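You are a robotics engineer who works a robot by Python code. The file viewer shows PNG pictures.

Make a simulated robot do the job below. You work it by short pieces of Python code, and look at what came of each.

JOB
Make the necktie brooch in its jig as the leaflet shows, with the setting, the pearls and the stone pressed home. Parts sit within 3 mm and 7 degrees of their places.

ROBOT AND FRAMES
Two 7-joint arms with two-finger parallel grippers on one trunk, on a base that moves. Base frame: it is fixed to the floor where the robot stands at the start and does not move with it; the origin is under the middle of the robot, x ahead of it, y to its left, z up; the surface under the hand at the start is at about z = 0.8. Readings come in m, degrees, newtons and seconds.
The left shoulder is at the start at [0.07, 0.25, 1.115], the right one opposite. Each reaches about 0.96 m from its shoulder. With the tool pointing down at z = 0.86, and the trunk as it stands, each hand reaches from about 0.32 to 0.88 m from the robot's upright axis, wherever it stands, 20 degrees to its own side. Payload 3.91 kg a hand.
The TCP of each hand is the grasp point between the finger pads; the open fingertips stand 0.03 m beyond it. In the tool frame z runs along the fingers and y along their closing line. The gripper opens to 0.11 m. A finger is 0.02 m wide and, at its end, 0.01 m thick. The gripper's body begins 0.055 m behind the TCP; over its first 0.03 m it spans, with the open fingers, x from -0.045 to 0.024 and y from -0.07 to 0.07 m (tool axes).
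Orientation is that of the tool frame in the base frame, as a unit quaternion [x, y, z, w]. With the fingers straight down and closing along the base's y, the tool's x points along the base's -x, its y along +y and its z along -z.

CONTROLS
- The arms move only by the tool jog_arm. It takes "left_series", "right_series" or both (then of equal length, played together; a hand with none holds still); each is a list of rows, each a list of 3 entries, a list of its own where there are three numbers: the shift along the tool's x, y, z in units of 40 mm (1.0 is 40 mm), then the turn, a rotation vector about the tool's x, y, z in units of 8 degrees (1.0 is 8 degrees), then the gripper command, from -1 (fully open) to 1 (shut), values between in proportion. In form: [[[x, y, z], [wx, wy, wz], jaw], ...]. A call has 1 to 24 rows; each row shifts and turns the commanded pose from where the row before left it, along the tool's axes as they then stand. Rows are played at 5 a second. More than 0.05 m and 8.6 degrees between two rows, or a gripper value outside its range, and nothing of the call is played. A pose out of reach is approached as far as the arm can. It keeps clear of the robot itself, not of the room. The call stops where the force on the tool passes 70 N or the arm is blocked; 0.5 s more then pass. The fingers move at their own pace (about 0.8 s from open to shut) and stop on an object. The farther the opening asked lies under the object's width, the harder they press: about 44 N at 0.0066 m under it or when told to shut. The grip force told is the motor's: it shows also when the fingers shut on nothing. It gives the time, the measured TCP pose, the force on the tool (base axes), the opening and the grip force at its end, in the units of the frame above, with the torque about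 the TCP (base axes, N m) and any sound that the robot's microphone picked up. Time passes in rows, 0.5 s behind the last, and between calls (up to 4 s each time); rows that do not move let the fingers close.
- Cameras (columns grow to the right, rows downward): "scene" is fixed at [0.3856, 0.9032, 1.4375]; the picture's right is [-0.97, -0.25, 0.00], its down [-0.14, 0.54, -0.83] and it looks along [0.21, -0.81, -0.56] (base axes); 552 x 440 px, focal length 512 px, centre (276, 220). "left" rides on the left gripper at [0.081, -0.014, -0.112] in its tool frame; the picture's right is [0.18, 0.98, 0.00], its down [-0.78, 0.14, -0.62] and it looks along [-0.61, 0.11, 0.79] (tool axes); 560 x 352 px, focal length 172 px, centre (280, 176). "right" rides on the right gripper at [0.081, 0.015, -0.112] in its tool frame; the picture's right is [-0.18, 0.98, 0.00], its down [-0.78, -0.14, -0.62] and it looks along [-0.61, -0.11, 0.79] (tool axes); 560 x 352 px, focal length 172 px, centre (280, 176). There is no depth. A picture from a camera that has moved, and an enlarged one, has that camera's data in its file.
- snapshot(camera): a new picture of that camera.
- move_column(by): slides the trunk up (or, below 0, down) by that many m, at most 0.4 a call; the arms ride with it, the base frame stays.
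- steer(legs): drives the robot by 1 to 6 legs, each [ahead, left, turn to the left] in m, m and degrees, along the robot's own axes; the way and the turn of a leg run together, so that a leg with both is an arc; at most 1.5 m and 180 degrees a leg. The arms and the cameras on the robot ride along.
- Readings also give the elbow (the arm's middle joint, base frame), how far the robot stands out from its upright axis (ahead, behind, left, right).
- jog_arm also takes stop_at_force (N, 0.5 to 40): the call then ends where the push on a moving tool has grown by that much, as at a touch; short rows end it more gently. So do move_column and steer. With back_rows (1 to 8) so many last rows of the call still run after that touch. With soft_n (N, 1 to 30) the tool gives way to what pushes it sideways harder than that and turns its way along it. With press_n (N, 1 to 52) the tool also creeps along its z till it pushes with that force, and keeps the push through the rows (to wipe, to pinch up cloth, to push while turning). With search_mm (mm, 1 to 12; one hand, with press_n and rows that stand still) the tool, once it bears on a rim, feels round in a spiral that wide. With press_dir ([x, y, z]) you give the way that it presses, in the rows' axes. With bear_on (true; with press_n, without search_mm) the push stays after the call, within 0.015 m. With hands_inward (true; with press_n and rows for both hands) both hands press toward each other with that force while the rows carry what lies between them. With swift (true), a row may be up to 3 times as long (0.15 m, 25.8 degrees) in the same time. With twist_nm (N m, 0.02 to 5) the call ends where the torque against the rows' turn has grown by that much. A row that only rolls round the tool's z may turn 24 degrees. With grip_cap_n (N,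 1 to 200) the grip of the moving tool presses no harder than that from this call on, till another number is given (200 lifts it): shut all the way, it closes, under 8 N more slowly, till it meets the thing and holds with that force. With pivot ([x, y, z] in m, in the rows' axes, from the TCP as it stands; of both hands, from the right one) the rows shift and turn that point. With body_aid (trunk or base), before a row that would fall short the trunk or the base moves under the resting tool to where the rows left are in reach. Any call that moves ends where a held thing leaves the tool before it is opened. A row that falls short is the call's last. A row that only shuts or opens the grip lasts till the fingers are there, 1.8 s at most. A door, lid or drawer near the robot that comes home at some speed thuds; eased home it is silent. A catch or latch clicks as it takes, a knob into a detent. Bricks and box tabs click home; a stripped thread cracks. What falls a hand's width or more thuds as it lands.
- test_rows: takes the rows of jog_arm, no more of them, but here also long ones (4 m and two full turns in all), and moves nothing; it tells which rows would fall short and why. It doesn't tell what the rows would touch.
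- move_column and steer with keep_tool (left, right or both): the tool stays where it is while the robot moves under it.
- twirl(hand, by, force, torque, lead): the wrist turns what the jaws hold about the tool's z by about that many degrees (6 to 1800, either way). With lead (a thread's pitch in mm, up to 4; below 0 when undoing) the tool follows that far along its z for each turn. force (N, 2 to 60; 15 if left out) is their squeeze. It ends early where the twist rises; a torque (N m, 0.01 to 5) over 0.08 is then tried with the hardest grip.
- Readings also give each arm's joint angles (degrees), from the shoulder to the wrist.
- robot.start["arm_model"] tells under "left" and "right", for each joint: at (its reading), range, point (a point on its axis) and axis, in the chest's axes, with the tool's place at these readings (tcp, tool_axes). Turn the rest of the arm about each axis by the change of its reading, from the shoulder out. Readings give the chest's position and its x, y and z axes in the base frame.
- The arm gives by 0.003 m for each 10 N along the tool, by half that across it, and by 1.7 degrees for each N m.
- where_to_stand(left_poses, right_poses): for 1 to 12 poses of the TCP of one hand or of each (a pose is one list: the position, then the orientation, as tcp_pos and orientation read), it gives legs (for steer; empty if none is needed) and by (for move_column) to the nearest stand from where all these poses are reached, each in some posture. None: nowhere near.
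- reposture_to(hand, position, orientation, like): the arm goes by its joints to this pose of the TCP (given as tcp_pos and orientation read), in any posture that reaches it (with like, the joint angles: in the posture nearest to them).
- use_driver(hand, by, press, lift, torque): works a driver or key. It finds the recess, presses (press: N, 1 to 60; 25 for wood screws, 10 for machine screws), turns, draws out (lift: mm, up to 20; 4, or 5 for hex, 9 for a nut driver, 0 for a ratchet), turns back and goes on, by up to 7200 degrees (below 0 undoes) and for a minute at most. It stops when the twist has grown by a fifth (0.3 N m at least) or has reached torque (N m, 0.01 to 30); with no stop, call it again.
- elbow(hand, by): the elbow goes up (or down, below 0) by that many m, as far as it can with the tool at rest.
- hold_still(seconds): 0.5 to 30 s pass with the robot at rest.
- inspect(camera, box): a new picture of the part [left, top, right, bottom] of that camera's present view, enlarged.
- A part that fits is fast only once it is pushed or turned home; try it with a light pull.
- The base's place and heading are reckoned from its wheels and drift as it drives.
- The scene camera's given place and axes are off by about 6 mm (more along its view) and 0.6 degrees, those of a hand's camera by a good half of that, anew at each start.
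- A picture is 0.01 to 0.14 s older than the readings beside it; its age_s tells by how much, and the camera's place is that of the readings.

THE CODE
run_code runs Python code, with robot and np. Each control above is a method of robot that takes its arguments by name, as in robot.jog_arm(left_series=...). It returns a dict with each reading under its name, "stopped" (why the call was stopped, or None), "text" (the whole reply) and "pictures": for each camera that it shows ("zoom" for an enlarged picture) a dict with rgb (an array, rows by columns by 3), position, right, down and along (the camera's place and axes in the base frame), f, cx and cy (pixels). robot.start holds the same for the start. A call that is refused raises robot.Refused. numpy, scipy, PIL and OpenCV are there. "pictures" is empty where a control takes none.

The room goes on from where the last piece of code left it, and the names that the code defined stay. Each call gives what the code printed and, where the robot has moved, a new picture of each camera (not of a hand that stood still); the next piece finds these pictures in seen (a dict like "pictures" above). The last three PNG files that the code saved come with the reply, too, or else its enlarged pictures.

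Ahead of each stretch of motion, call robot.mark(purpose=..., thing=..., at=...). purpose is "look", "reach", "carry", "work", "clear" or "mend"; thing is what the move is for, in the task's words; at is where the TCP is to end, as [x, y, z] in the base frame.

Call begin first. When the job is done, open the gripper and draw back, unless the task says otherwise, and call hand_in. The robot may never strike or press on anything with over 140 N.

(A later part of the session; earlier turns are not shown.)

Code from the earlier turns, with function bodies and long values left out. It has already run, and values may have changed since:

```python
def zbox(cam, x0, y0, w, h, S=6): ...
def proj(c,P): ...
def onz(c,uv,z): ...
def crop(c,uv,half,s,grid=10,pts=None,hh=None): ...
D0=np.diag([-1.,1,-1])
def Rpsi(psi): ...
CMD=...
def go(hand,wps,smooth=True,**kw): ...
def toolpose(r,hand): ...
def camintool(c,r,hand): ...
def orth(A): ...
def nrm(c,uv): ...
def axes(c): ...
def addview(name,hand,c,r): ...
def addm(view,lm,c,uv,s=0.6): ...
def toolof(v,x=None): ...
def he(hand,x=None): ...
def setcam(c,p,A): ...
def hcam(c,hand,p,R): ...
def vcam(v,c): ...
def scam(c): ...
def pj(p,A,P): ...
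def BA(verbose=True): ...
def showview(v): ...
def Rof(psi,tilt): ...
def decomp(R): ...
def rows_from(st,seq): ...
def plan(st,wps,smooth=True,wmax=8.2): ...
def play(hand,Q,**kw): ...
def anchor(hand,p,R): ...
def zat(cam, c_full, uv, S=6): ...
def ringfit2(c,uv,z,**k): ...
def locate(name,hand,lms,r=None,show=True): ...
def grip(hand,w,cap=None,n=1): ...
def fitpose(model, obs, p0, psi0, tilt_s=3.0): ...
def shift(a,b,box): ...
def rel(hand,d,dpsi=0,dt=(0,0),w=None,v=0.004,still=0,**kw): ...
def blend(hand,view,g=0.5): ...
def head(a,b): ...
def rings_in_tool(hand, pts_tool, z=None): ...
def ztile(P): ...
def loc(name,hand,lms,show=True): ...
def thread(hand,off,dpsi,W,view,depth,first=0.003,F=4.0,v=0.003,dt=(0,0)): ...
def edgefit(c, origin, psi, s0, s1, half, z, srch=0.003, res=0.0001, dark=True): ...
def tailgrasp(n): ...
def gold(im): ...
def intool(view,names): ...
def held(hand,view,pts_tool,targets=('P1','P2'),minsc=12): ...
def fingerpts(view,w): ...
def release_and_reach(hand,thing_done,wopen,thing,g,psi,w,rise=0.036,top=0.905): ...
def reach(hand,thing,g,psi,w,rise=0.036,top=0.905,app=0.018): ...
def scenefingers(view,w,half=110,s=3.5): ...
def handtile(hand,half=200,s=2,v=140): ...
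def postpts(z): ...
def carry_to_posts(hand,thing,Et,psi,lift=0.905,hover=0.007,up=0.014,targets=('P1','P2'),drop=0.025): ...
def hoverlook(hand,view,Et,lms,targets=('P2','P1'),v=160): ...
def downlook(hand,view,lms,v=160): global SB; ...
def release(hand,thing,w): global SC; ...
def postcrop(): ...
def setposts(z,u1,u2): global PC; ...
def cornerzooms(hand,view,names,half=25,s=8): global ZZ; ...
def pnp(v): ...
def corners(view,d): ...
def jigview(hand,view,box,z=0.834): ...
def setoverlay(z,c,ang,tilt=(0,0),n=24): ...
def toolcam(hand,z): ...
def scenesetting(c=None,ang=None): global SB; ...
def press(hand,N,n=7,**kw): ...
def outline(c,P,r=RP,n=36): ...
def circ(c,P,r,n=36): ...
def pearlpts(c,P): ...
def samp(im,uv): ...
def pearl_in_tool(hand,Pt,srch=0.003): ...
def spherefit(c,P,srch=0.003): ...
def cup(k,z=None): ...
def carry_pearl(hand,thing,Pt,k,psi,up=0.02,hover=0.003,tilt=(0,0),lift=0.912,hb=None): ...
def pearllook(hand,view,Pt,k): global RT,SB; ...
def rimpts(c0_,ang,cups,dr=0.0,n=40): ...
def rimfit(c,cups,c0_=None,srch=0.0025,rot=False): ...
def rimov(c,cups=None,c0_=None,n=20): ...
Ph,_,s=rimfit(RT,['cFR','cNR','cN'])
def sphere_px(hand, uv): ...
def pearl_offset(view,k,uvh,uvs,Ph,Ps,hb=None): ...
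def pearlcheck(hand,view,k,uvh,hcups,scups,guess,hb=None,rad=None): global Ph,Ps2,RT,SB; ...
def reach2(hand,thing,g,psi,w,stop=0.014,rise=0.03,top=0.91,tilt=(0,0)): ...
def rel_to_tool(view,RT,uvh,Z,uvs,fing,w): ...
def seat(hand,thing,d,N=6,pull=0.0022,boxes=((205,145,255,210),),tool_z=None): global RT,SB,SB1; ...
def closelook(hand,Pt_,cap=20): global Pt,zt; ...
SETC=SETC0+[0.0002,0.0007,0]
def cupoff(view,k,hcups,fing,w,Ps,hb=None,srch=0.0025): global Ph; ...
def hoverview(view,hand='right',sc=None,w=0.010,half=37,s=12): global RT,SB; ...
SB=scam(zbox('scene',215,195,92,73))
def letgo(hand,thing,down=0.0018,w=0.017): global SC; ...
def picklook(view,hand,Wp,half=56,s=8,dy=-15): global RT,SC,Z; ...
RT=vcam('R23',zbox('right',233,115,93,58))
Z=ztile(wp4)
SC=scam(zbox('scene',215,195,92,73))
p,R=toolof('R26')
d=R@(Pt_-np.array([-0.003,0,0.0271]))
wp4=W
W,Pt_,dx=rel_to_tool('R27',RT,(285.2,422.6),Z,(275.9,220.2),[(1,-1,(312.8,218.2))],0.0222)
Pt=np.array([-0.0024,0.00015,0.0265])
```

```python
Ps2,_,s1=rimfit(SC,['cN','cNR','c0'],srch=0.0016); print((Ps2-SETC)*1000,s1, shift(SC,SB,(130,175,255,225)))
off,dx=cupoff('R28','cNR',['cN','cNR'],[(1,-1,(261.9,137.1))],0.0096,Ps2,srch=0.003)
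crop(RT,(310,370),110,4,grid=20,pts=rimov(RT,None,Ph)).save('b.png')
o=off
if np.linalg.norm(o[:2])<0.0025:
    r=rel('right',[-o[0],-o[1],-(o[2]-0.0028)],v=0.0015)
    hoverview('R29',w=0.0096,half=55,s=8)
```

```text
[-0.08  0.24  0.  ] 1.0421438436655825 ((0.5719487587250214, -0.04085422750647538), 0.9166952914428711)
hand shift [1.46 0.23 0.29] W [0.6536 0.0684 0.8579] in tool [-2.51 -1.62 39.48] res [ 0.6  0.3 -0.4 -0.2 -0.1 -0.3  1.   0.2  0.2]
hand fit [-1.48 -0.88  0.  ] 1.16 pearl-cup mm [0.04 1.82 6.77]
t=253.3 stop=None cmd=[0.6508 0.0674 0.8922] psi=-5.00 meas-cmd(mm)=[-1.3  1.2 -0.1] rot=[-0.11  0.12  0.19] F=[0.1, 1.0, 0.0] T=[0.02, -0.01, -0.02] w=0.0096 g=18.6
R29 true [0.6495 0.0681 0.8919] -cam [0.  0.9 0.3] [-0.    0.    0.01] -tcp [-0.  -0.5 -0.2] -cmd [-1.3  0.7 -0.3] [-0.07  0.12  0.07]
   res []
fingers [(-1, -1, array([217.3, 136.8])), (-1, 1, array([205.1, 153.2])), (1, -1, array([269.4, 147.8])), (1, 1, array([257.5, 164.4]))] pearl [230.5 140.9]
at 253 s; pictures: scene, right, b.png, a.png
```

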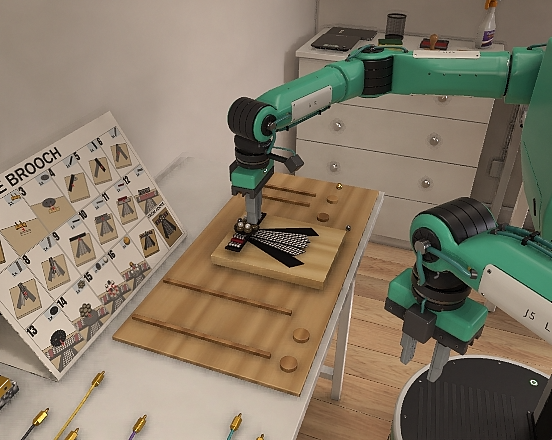

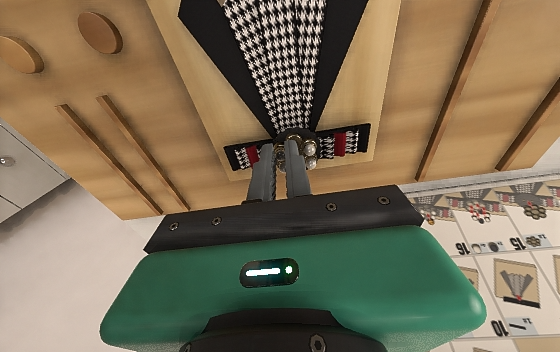

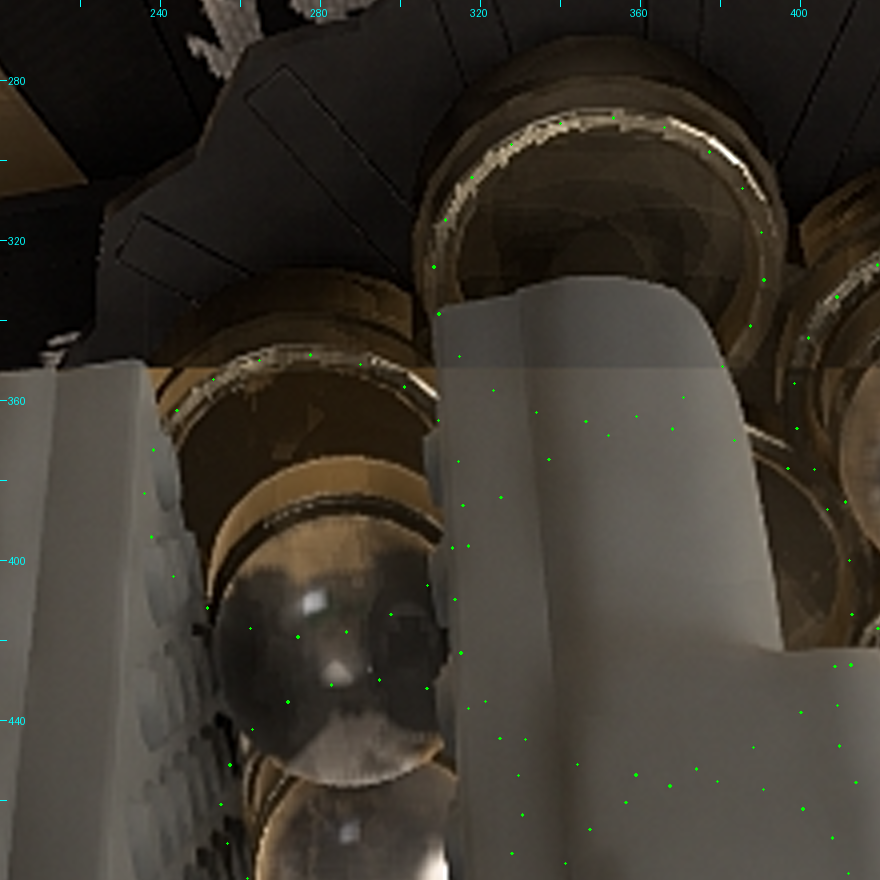

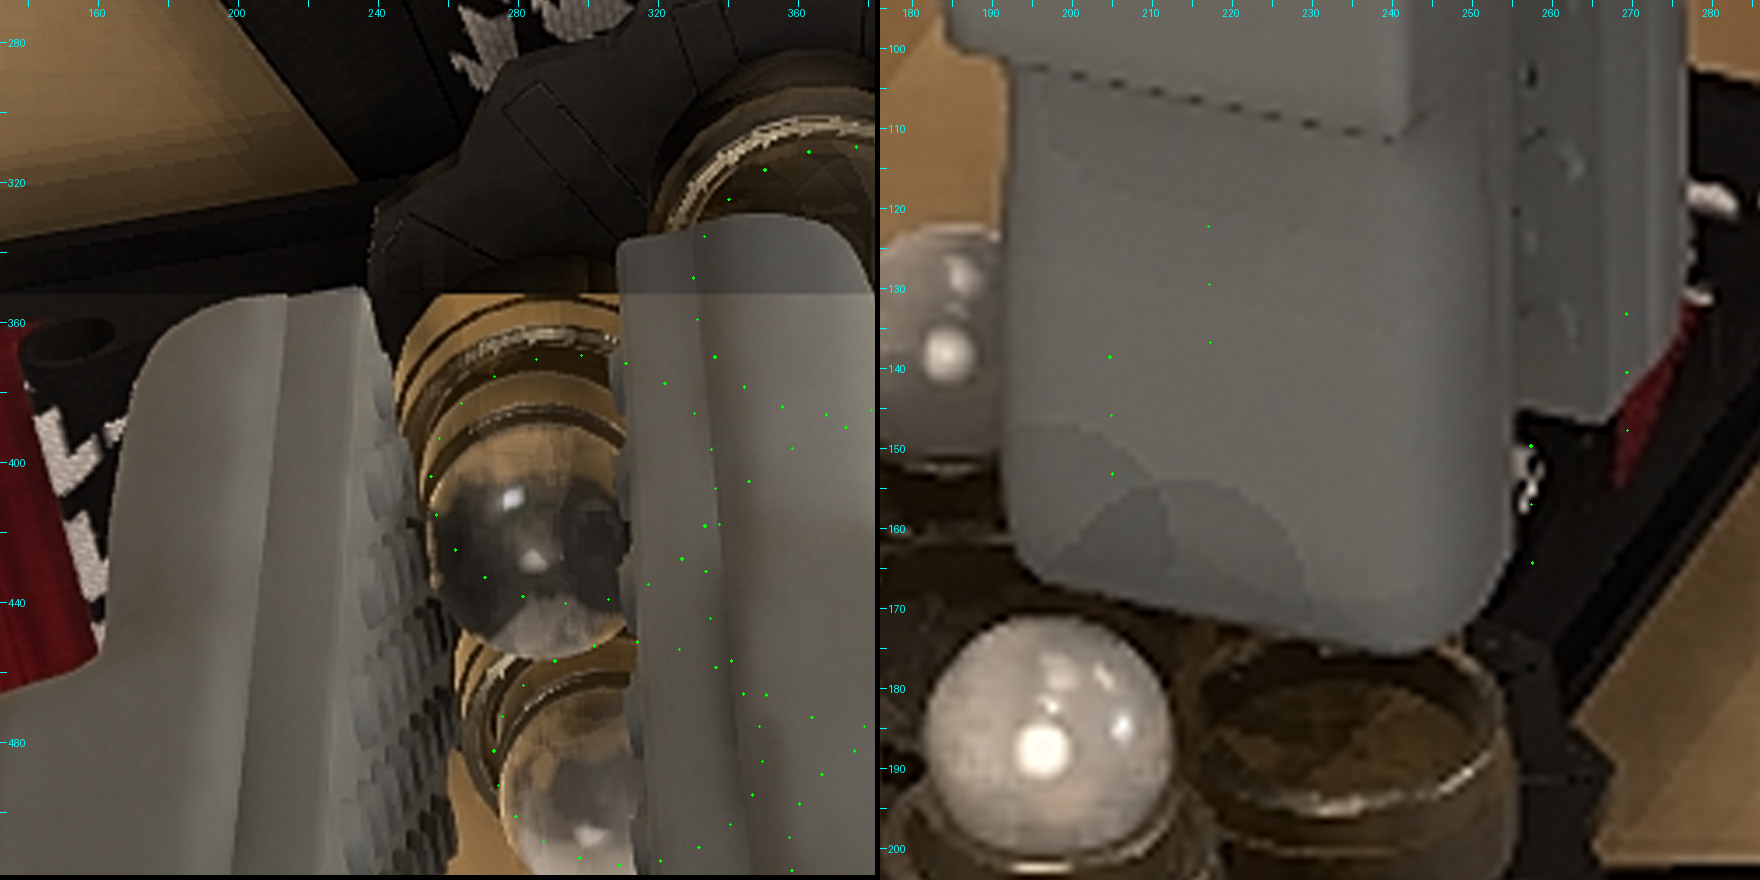

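```python
sh=shift(SC,SB,(130,178,255,225)); print(sh)
Ps3=onz(SB,proj(SB,Ps2)+np.array(sh[0]),SETC[2]); print((Ps3-SETC)*1000)
off,dx=cupoff('R29','cNR',['cN','cNR'],[(1,-1,(267.0,146.9))],0.0096,Ps3,srch=0.003)
if np.linalg.norm(off[:2])<0.0009:
    r=seat('right','white pearl',[-off[0],-off[1],-0.008],pull=0.003,boxes=((130,160,190,222),(190,182,262,225)))
```

```text
((2.112986805937112, -0.45786478651662676), 0.8848128954569499)
[-0.6886 -0.231   0.    ]
hand shift [0.72 0.07 0.19] W [0.6527 0.0686 0.8583] in tool [-2.51  0.75 33.78] res [ 0.4  0.2 -0.2 -0.2 -0.  -0.2  0.5  0.   0.1]
hand fit [-1.36 -0.56  0.  ] 0.86 pearl-cup mm [-0.15 -0.58  1.08]
t=255.4 stop=stopped in row 8 (right hand): the force on the tool changed by as much as was asked; the commanded pose now lies on the row's line, as far along as the tool got cmd=[0.6509 0.068  0.8842] psi=-5.00 meas-cmd(mm)=[-0.7 -0.8  5.2] rot=[0.   0.   0.19] F=[-0.7, 1.4, 0.9] T=[0.04, -0.01, 0.02] w=0.0096 g=18.4
{'heard': 'snap'}
t=256.1 stop=None cmd=[0.6509 0.068  0.8924] psi=-5.00 meas-cmd(mm)=[-0.3  1.1 -0.7] rot=[-0.11  0.    0.19] F=[-0.6, -0.2, -0.4] T=[0.02, 0.0, -0.03] w=0.0096 g=18.4
setting shift px [array([ 0.83, -1.92]), array([ 0.69, -0.81])]
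at 256 s; pictures: scene, a.png
```

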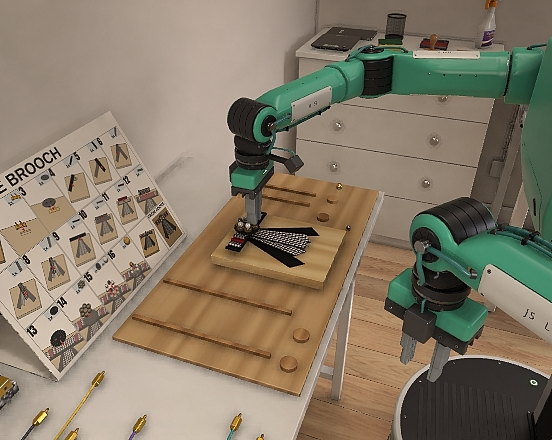

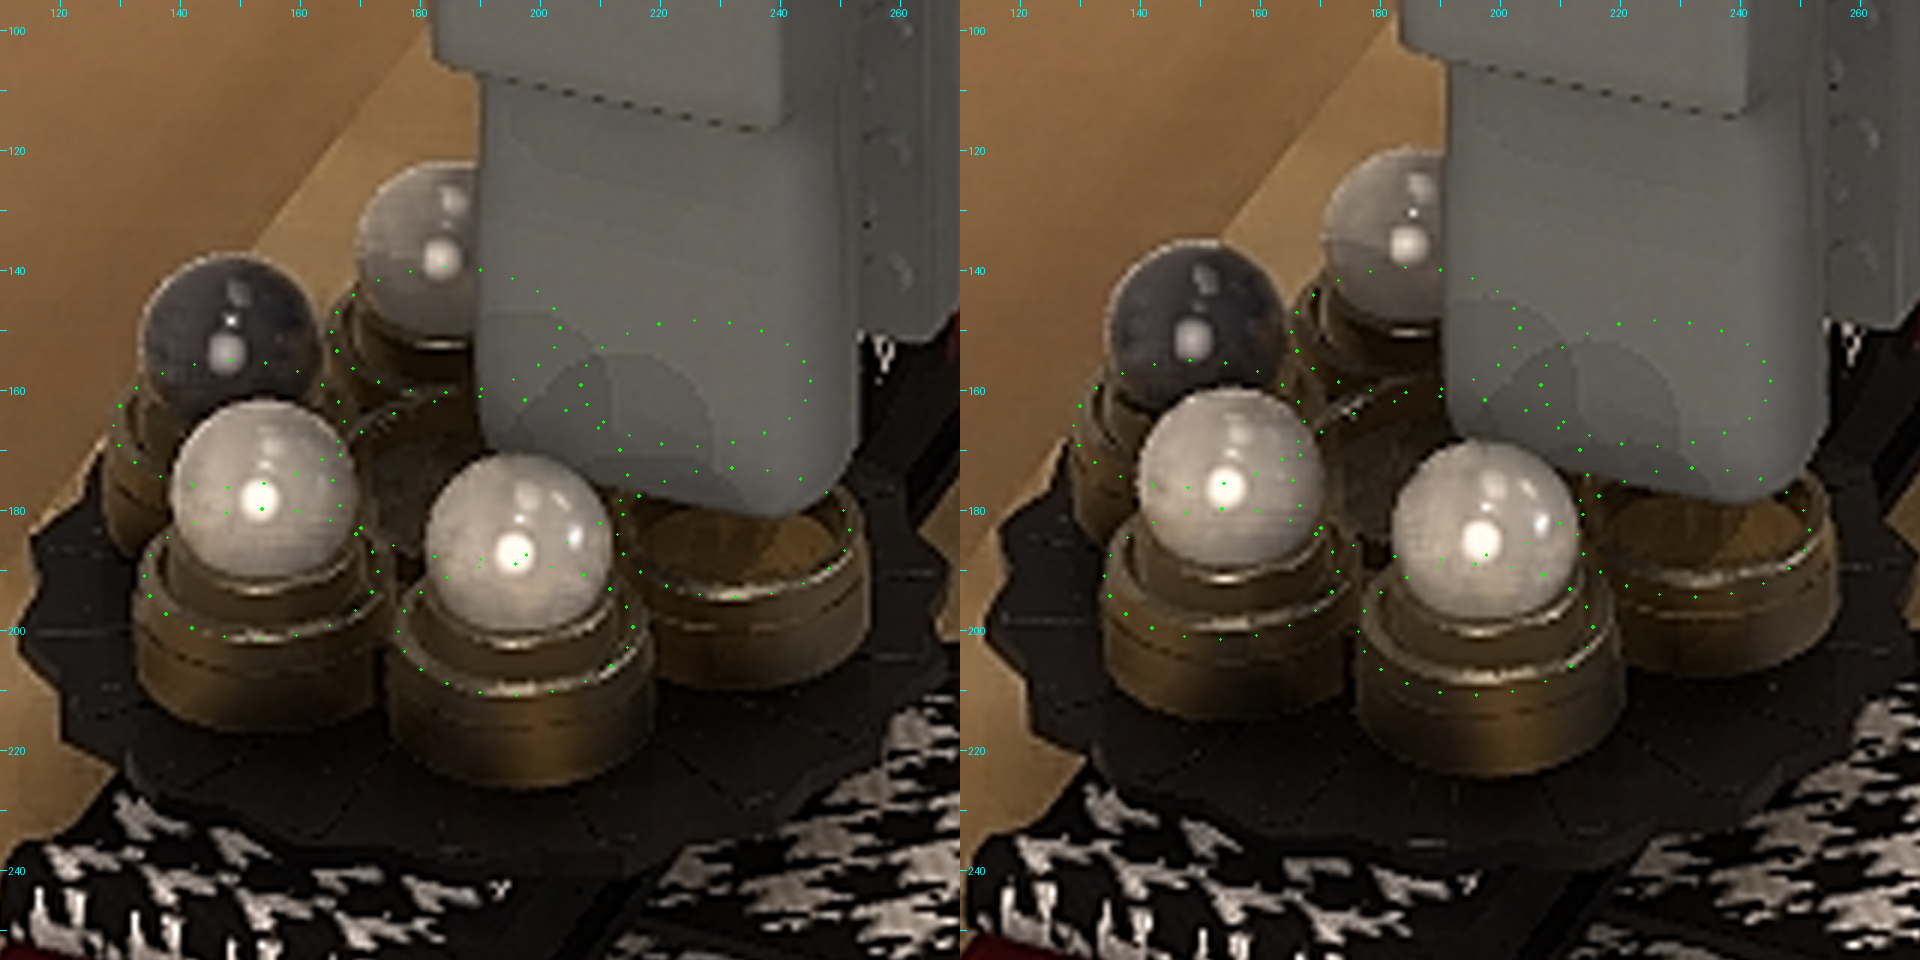

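```python
dp2=np.array([0.4643,-0.0275,0.8157]); Z=ztile(dp2); dp2,s=spherefit(Z,dp2,0.002); print(dp2,s)
def tiltv(psi,th):
    ax=Rpsi(psi)[:,1]; return th*ax[:2]
T45=tiltv(-95,45); R45=Rof(-95,T45); print(T45,np.round(R45,3))
PtC=np.array([-0.0074,0,0.0277])
g=dp2-R45@PtC; tg=cup('cN')+[0,0,0.0045]-R45@PtC; print(g,tg)
def testq(hand,Q):
    rows=rows_from(CMD[hand],np.array(Q)); r=robot.test_rows(**{hand+'_series':rows}); print(r['text']); return r
st=CMD['right']
r=testq('right',[np.r_[st['p']+[0,0,0.03],-5,0.02,0,0],np.r_[(st['p']+g)/2+[0,0,0.06],-50,0.02,T45/2],np.r_[g+[0,0,0.04],-95,0.02,T45],np.r_[g,-95,0.02,T45],np.r_[g+[0,0,0.07],-95,0.02,T45],np.r_[tg+[0,0,0.025],-95,0.02,T45],np.r_[tg,-95,0.02,T45]])
crop(Z,proj(Z,dp2),60,7,pts=pearlpts(Z,dp2)).save('a.png')
```

```text
[ 0.4643 -0.0269  0.8157] 1.9482186778209956
[44.8288 -3.922 ] [[ 0.062  0.996  0.062]
 [ 0.704 -0.087  0.704]
 [ 0.707 -0.    -0.707]]
[ 0.463  -0.0412  0.8405] [0.6453 0.069  0.8878]
every row is in reach
at 256 s; pictures: scene, a.png
```

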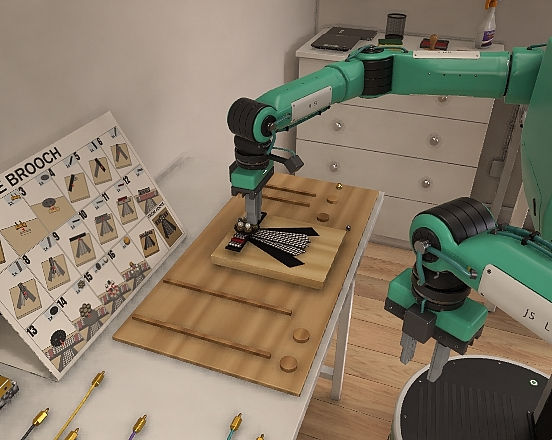

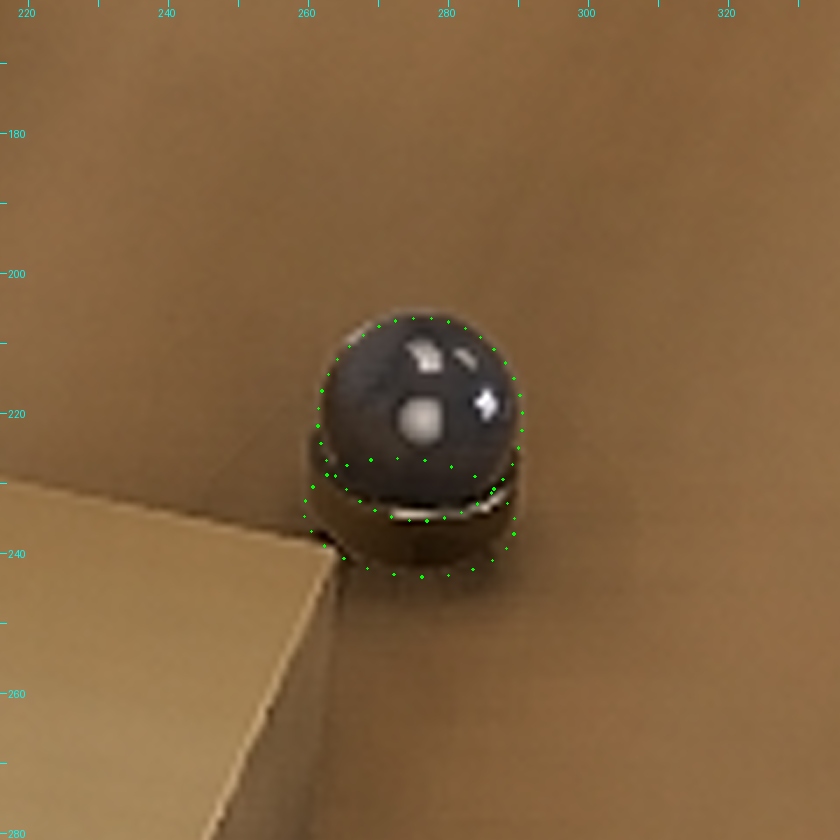

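```python
dp2=onz(Z,np.array([276.1,219.8]),0.8157); g=dp2-R45@PtC
letgo('right','white pearl',0.002,w=0.0155)
r=reach2('right','second dark pearl',g,-95,0.022,top=0.925,tilt=T45,stop=0.012)
print(r['right_joint angles'],r['right_elbow'])
picklook('R30','right',dp2)
SC=scam(zbox('scene',215,195,92,73)); crop(SC,proj(SC,SETC),70,6,pts=rimov(SC)).save('b.png')
```

```text
t=256.6 stop=None cmd=[0.6509 0.068  0.8904] psi=-5.00 meas-cmd(mm)=[-0.5  2.   0. ] rot=[-0.11  0.12  0.19] F=[-0.1, -0.5, 0.4] T=[-0.03, -0.02, -0.04] w=0.0096 g=17.9
t=257.2 stop=None cmd=[0.6509 0.068  0.8904] psi=-5.00 meas-cmd(mm)=[-0.2  1.9  0.1] rot=[-0.22  0.12  0.19] F=[-0.3, 0.1, 0.4] T=[-0.01, 0.0, 0.03] w=0.0159 g=0.0
{'left_mean force': [-0.09, -0.17, -0.56], 'right_mean force': [0.12, -0.82, -0.07]}
t=261.5 stop=None cmd=[ 0.4631 -0.0419  0.8525] psi=-95.00 meas-cmd(mm)=[-0.9  0.5  0.3] rot=[44.94 -3.96  0.5 ] F=[-0.5, -0.4, 0.2] T=[-0.02, -0.02, 0.02] w=0.0216 g=0.0
[57.8, 45.8, -74.6, 122.3, -101.7, 50.5, -16.5] [0.3236, -0.5238, 0.9647]
R30 true [ 0.4621 -0.0412  0.8525] -cam [ 0.2 -0.3  0.5] [-0.01 -0.    0.01] -tcp [-0.1  0.2 -0.3] -cmd [-1.1  0.7 -0. ] [45.01 -4.02  0.32]
   res []
hand px [306.1 463.3] scene px [276.1 219.8] fingers [(-1, -1, array([312. , 207.8])), (-1, 1, array([249.8, 195.1])), (1, -1, array([307.4, 195.8])), (1, 1, array([244.3, 182.9]))]
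at 262 s; pictures: scene, right, a.png, b.png
```

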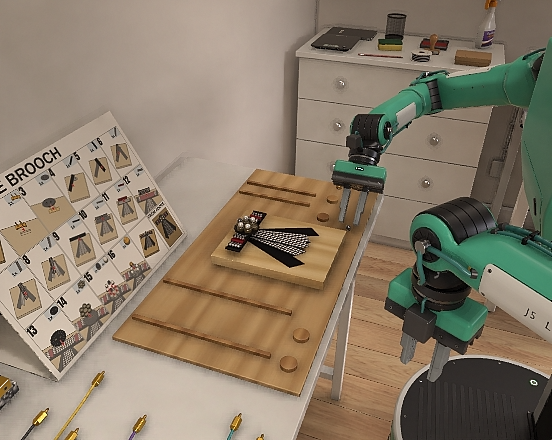

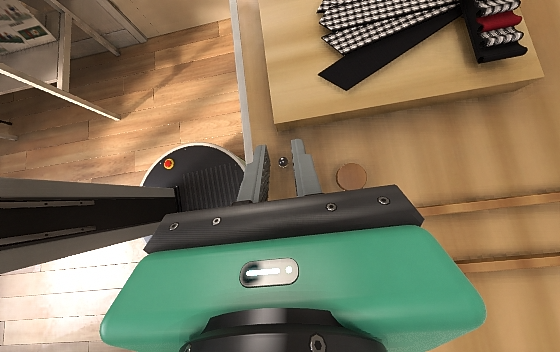

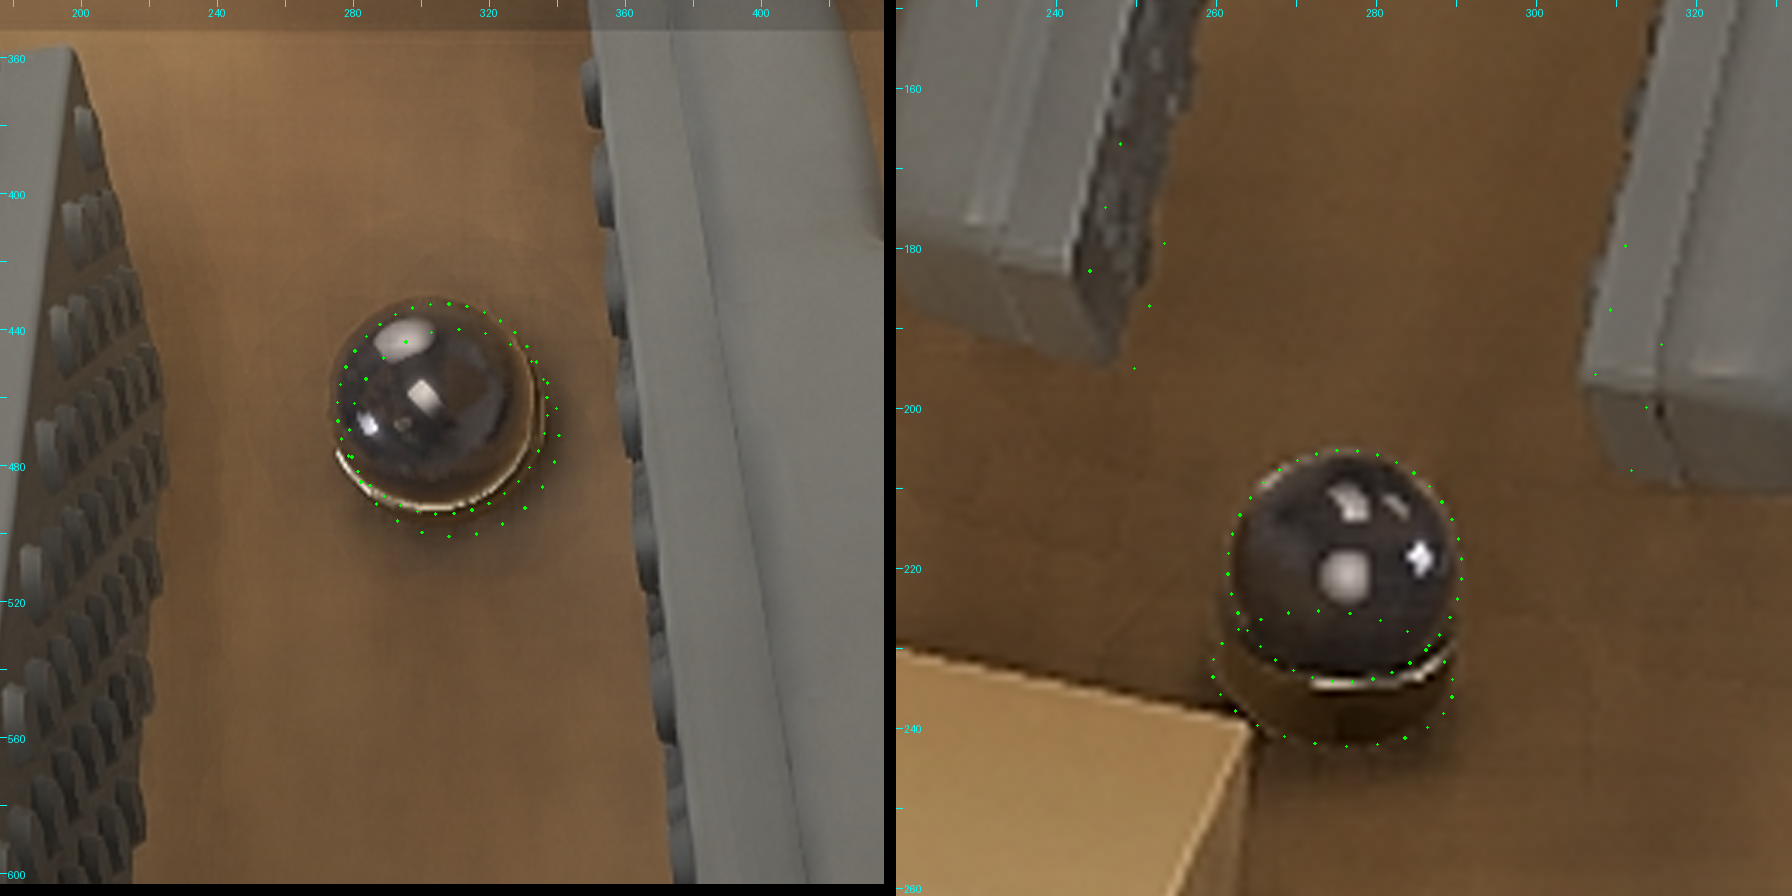

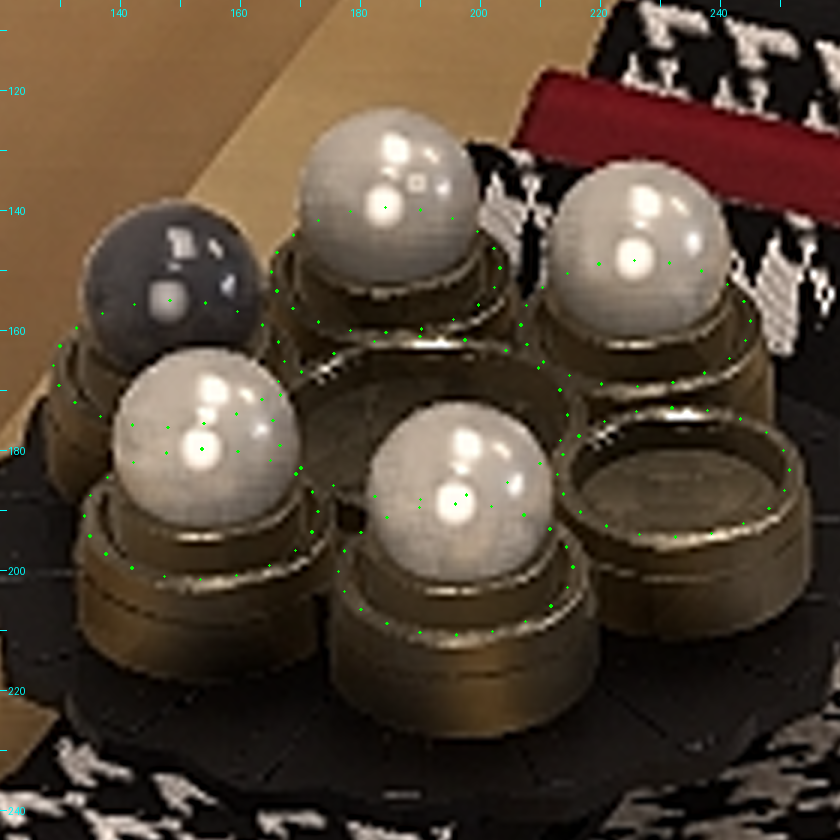

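```python
W,Pt_,dx=rel_to_tool('R30',RT,(303.8,461.0),Z,(276.1,219.6),[(1,1,(242.2,182.7)),(1,-1,(305.4,196.2)),(-1,1,(247.5,195.0))],0.0216)
p,R=toolof('R30'); d=R@(Pt_-PtC); print(d*1000); dp2=W
r=rel('right',d,v=0.005,stop_at_force=5)
picklook('R31','right',dp2,dy=0)
```

```text
hand shift [ 0.64  0.14 -0.06] W [ 0.4646 -0.0271  0.8161] in tool [-15.87   0.63  35.61] res [ 0.2  0.2  0.2 -0.4  0.5  0.2 -0.7 -0.1 -0.5  0.2  0.5  0.1 -0. ]
[  0.6367  -0.4107 -11.5779]
t=262.6 stop=None cmd=[ 0.4638 -0.0424  0.8409] psi=-95.00 meas-cmd(mm)=[-0.3 -0.4 -0. ] rot=[44.94 -3.96  0.5 ] F=[-0.2, -0.3, 0.3] T=[0.0, 0.01, 0.01] w=0.0216 g=0.1
R31 true [ 0.463  -0.0425  0.8406] -cam [ 0.8 -0.4  0.6] [0.   0.01 0.01] -tcp [-0.5  0.3 -0.3] -cmd [-0.7 -0.2 -0.4] [44.93 -4.11  0.43]
   res []
hand px [291.5 438.1] scene px [276.  220.1] fingers [(-1, -1, array([307.2, 233.3])), (-1, 1, array([245.5, 220.4])), (1, -1, array([302.7, 221.8])), (1, 1, array([240. , 208.8]))]
at 263 s; pictures: scene, right, a.png
```

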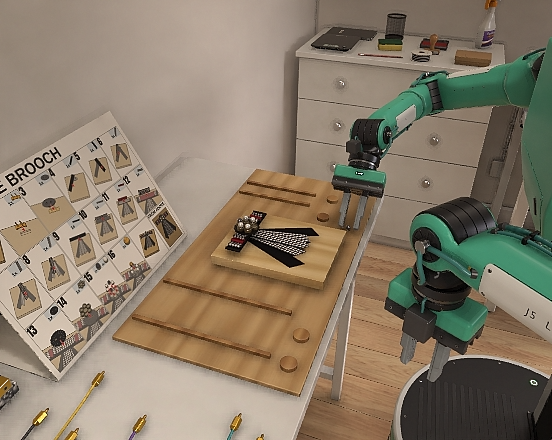

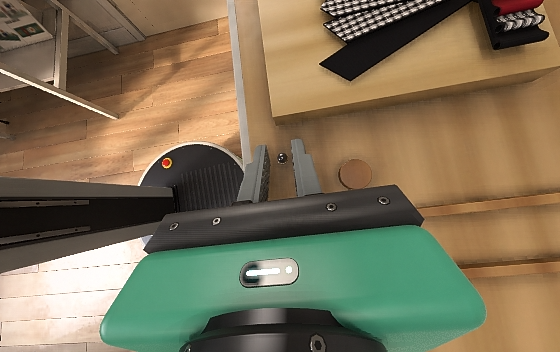

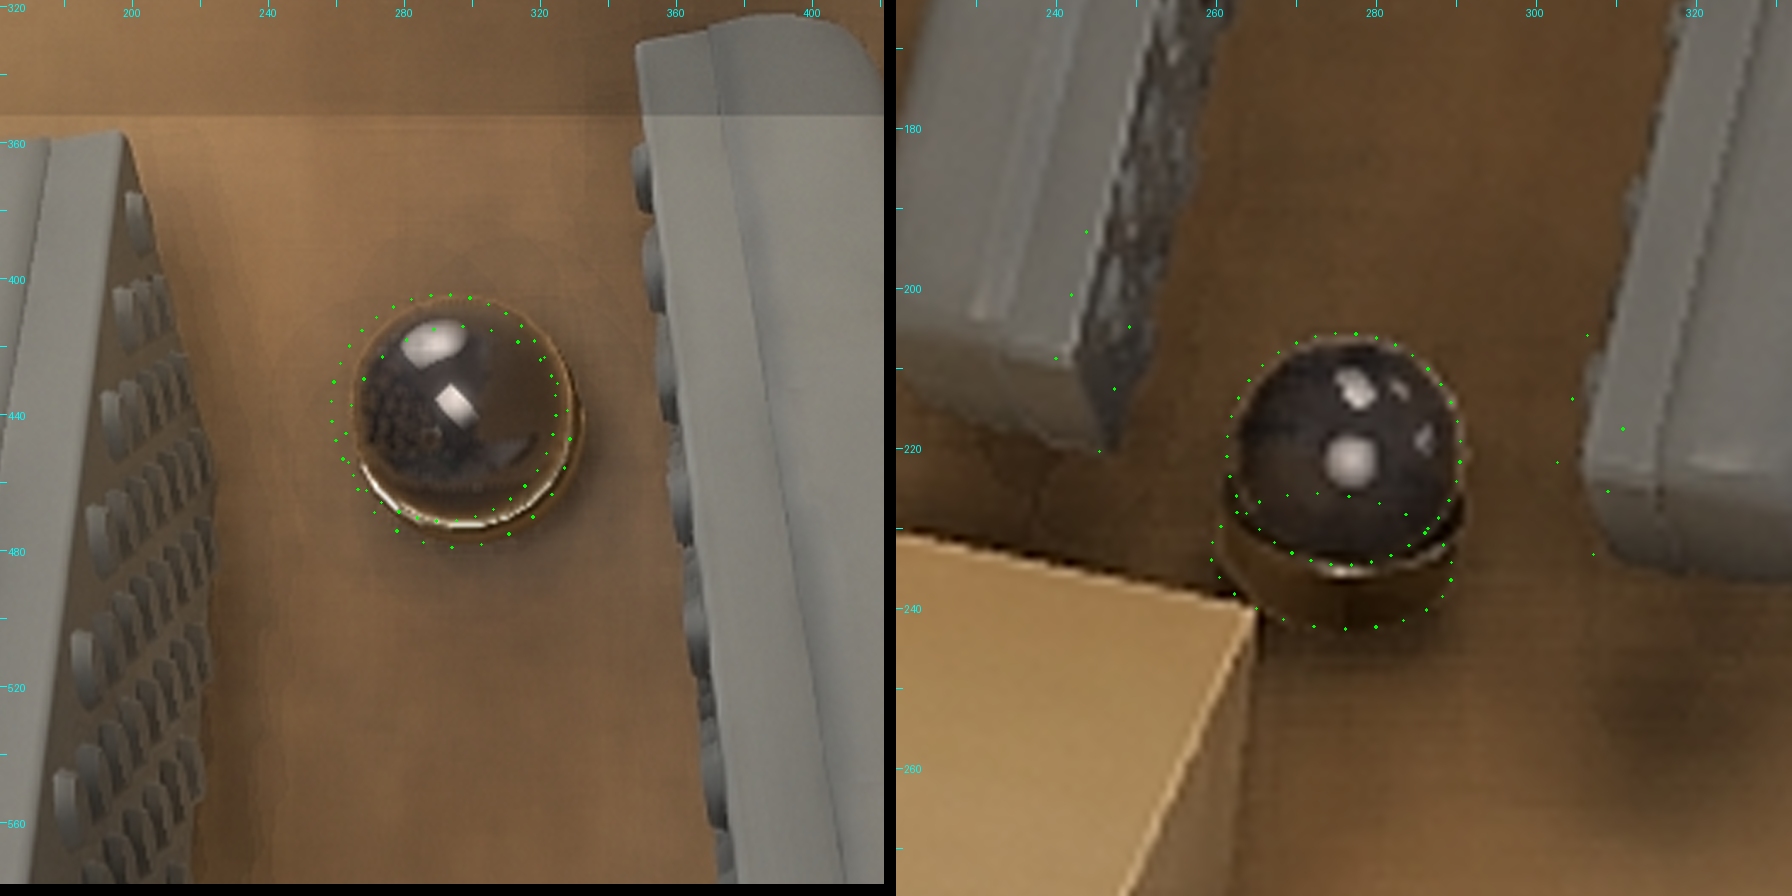

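```python
W,Pt_,dx=rel_to_tool('R31',RT,(297.4,438.4),Z,(276.8,220.3),[(1,1,(242.2,208.8)),(1,-1,(305.6,222.2)),(-1,1,(247.2,220.6))],0.0216)
print('inside side edge',Pt_[0]*1000+9.7,'inside tip',30-Pt_[2]*1000)
zt=toolcam('right',zbox('right',233,130,93,58))
pp=[proj(zt,D0@np.array([sx*0.0097,sy*(0.0108+0.0007),z])) for sx in(-1,1) for sy in(-1,1) for z in (0.03,0.025,0.02)]
crop(zt,(280,170),140,3.4,hh=110,pts=pp+list(outline(zt,D0@Pt_))).save('a.png')
```

```text
hand shift [-0.88 -0.03  0.07] W [ 0.4645 -0.0274  0.8159] in tool [-6.69  1.02 28.3 ] res [ 0.2  0.2 -0.4 -0.2  0.7  0.  -0.6 -0.  -0.4  0.1 -0.6 -0.   0. ]
inside side edge 3.0126976849406573 inside tip 1.6977569235882193
at 263 s; pictures: a.png
```

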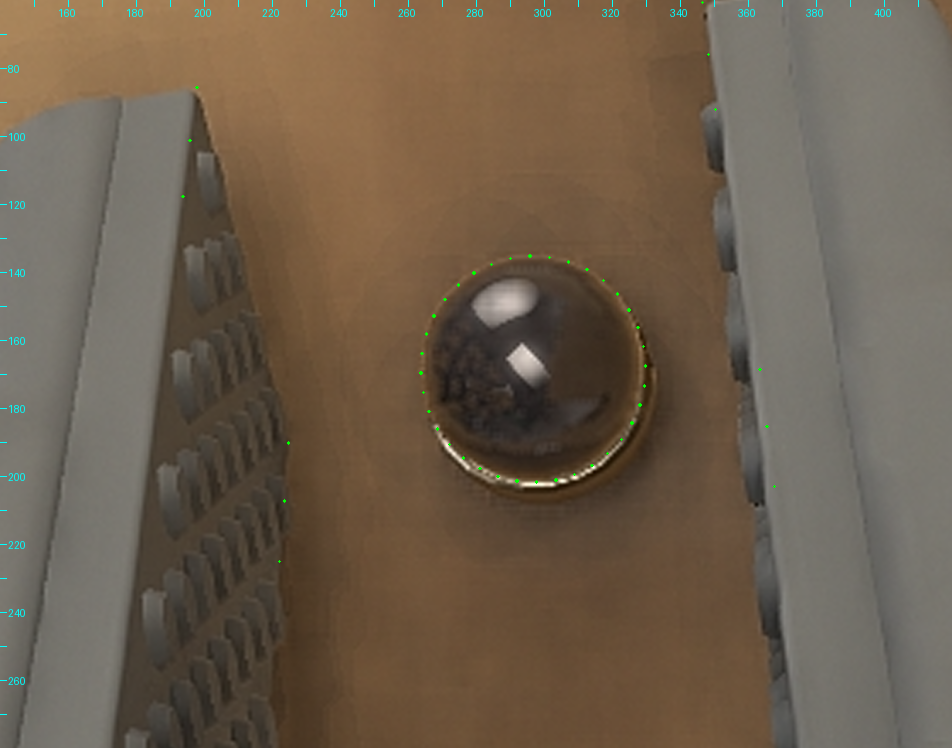

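```python
p,R=toolof('R31'); d=R@(Pt_-PtC); print(d*1000)
r=rel('right',d*0.9,v=0.002,stop_at_force=4)
picklook('R32','right',dp2,dy=0)
```

```text
[1.0934 0.8433 0.0857]
t=263.3 stop=None cmd=[ 0.4648 -0.0416  0.841 ] psi=-95.00 meas-cmd(mm)=[-2.1 -0.3  0.8] rot=[44.94 -3.96  0.5 ] F=[0.3, 0.4, 0.2] T=[0.0, -0.01, 0.01] w=0.0216 g=0.0
R32 true [ 0.4624 -0.0417  0.8411] -cam [ 0.5 -0.4  1.2] [-0.01 -0.    0.01] -tcp [-0.3  0.2 -0.7] -cmd [-2.4 -0.1  0.1] [45.   -4.01  0.32]
   res []
hand px [297.2 443.2] scene px [276.  220.1] fingers [(-1, -1, array([308.9, 233.6])), (-1, 1, array([247.1, 220.8])), (1, -1, array([304.3, 222.1])), (1, 1, array([241.5, 209.1]))]
at 263 s; pictures: scene, a.png
```

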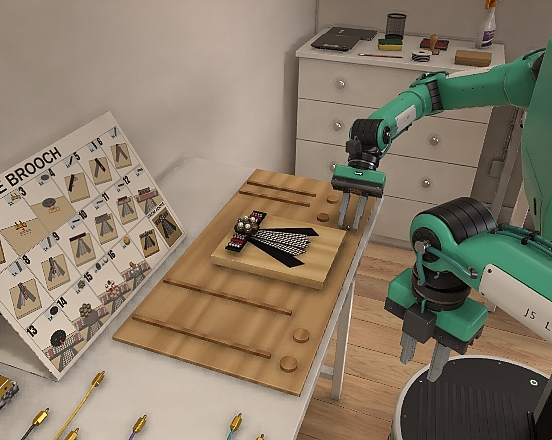

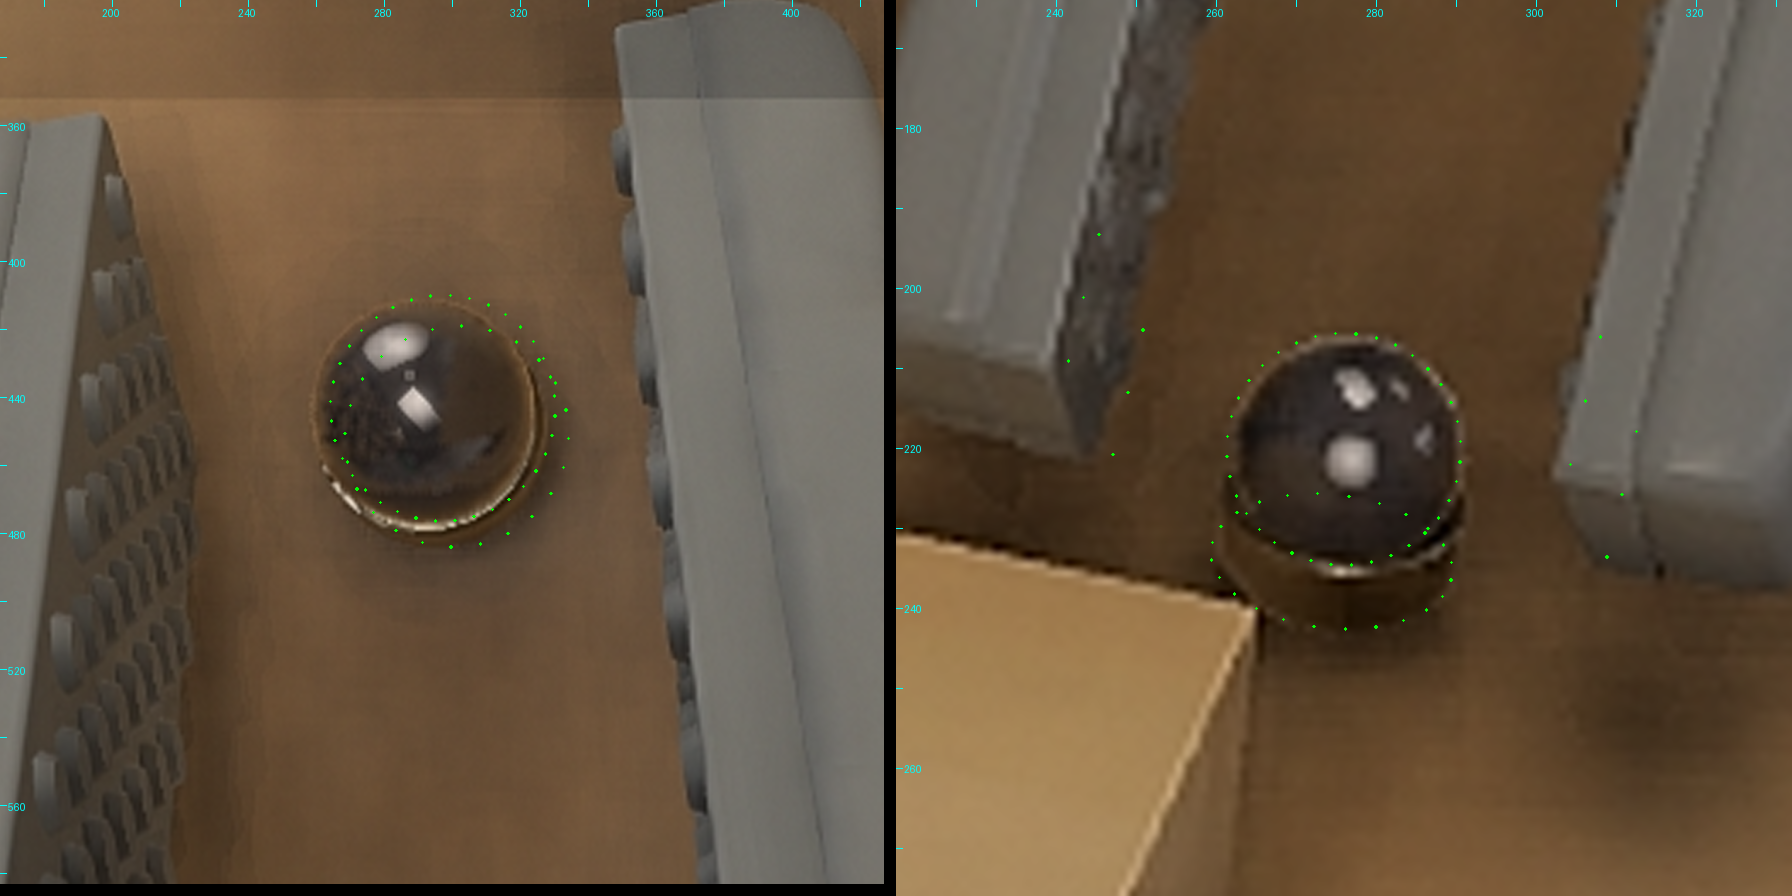

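```python
W,Pt_,dx=rel_to_tool('R32',RT,(292.4,444.3),Z,(276.8,220.3),[(1,1,(239.2,208.9)),(1,-1,(302.4,222.5)),(-1,1,(244.6,221.0))],0.0216)
print('inside side edge',Pt_[0]*1000+9.7,'inside tip',30-Pt_[2]*1000)
r=grip('right',0.0,20)
picklook('R33','right',dp2,dy=0)
```

```text
hand shift [ 0.72  0.18 -0.07] W [ 0.4645 -0.027   0.8162] in tool [-7.35  0.1  27.85] res [ 0.3  0.4 -0.2 -0.3  0.5 -0.  -0.5 -0.  -0.3  0.1  0.5  0.1 -0. ]
inside side edge 2.3485344355856883 inside tip 2.152204365876539
t=264.5 stop=None cmd=[ 0.4648 -0.0416  0.841 ] psi=-95.00 meas-cmd(mm)=[-2.3  1.7  0.4] rot=[44.78 -4.12 -0.17] F=[0.8, -1.2, 2.1] T=[0.06, 0.02, 0.0] w=0.0095 g=22.1
{'left_mean force': [0.03, 0.06, 0.03], 'right_mean force': [0.11, -0.01, 0.38]}
R33 true [ 0.4622 -0.0403  0.841 ] -cam [0.5 0.7 0.6] [-0.01 -0.   -0.  ] -tcp [-0.3 -0.4 -0.4] -cmd [-2.6  1.3 -0. ] [44.91 -4.08 -0.18]
   res []
hand px [299.5 450.5] scene px [276.  220.1] fingers [(-1, -1, array([292.4, 232.5])), (-1, 1, array([263. , 226.3])), (1, -1, array([287.1, 220.9])), (1, 1, array([257.3, 214.7]))]
at 265 s; pictures: scene, right, a.png
```

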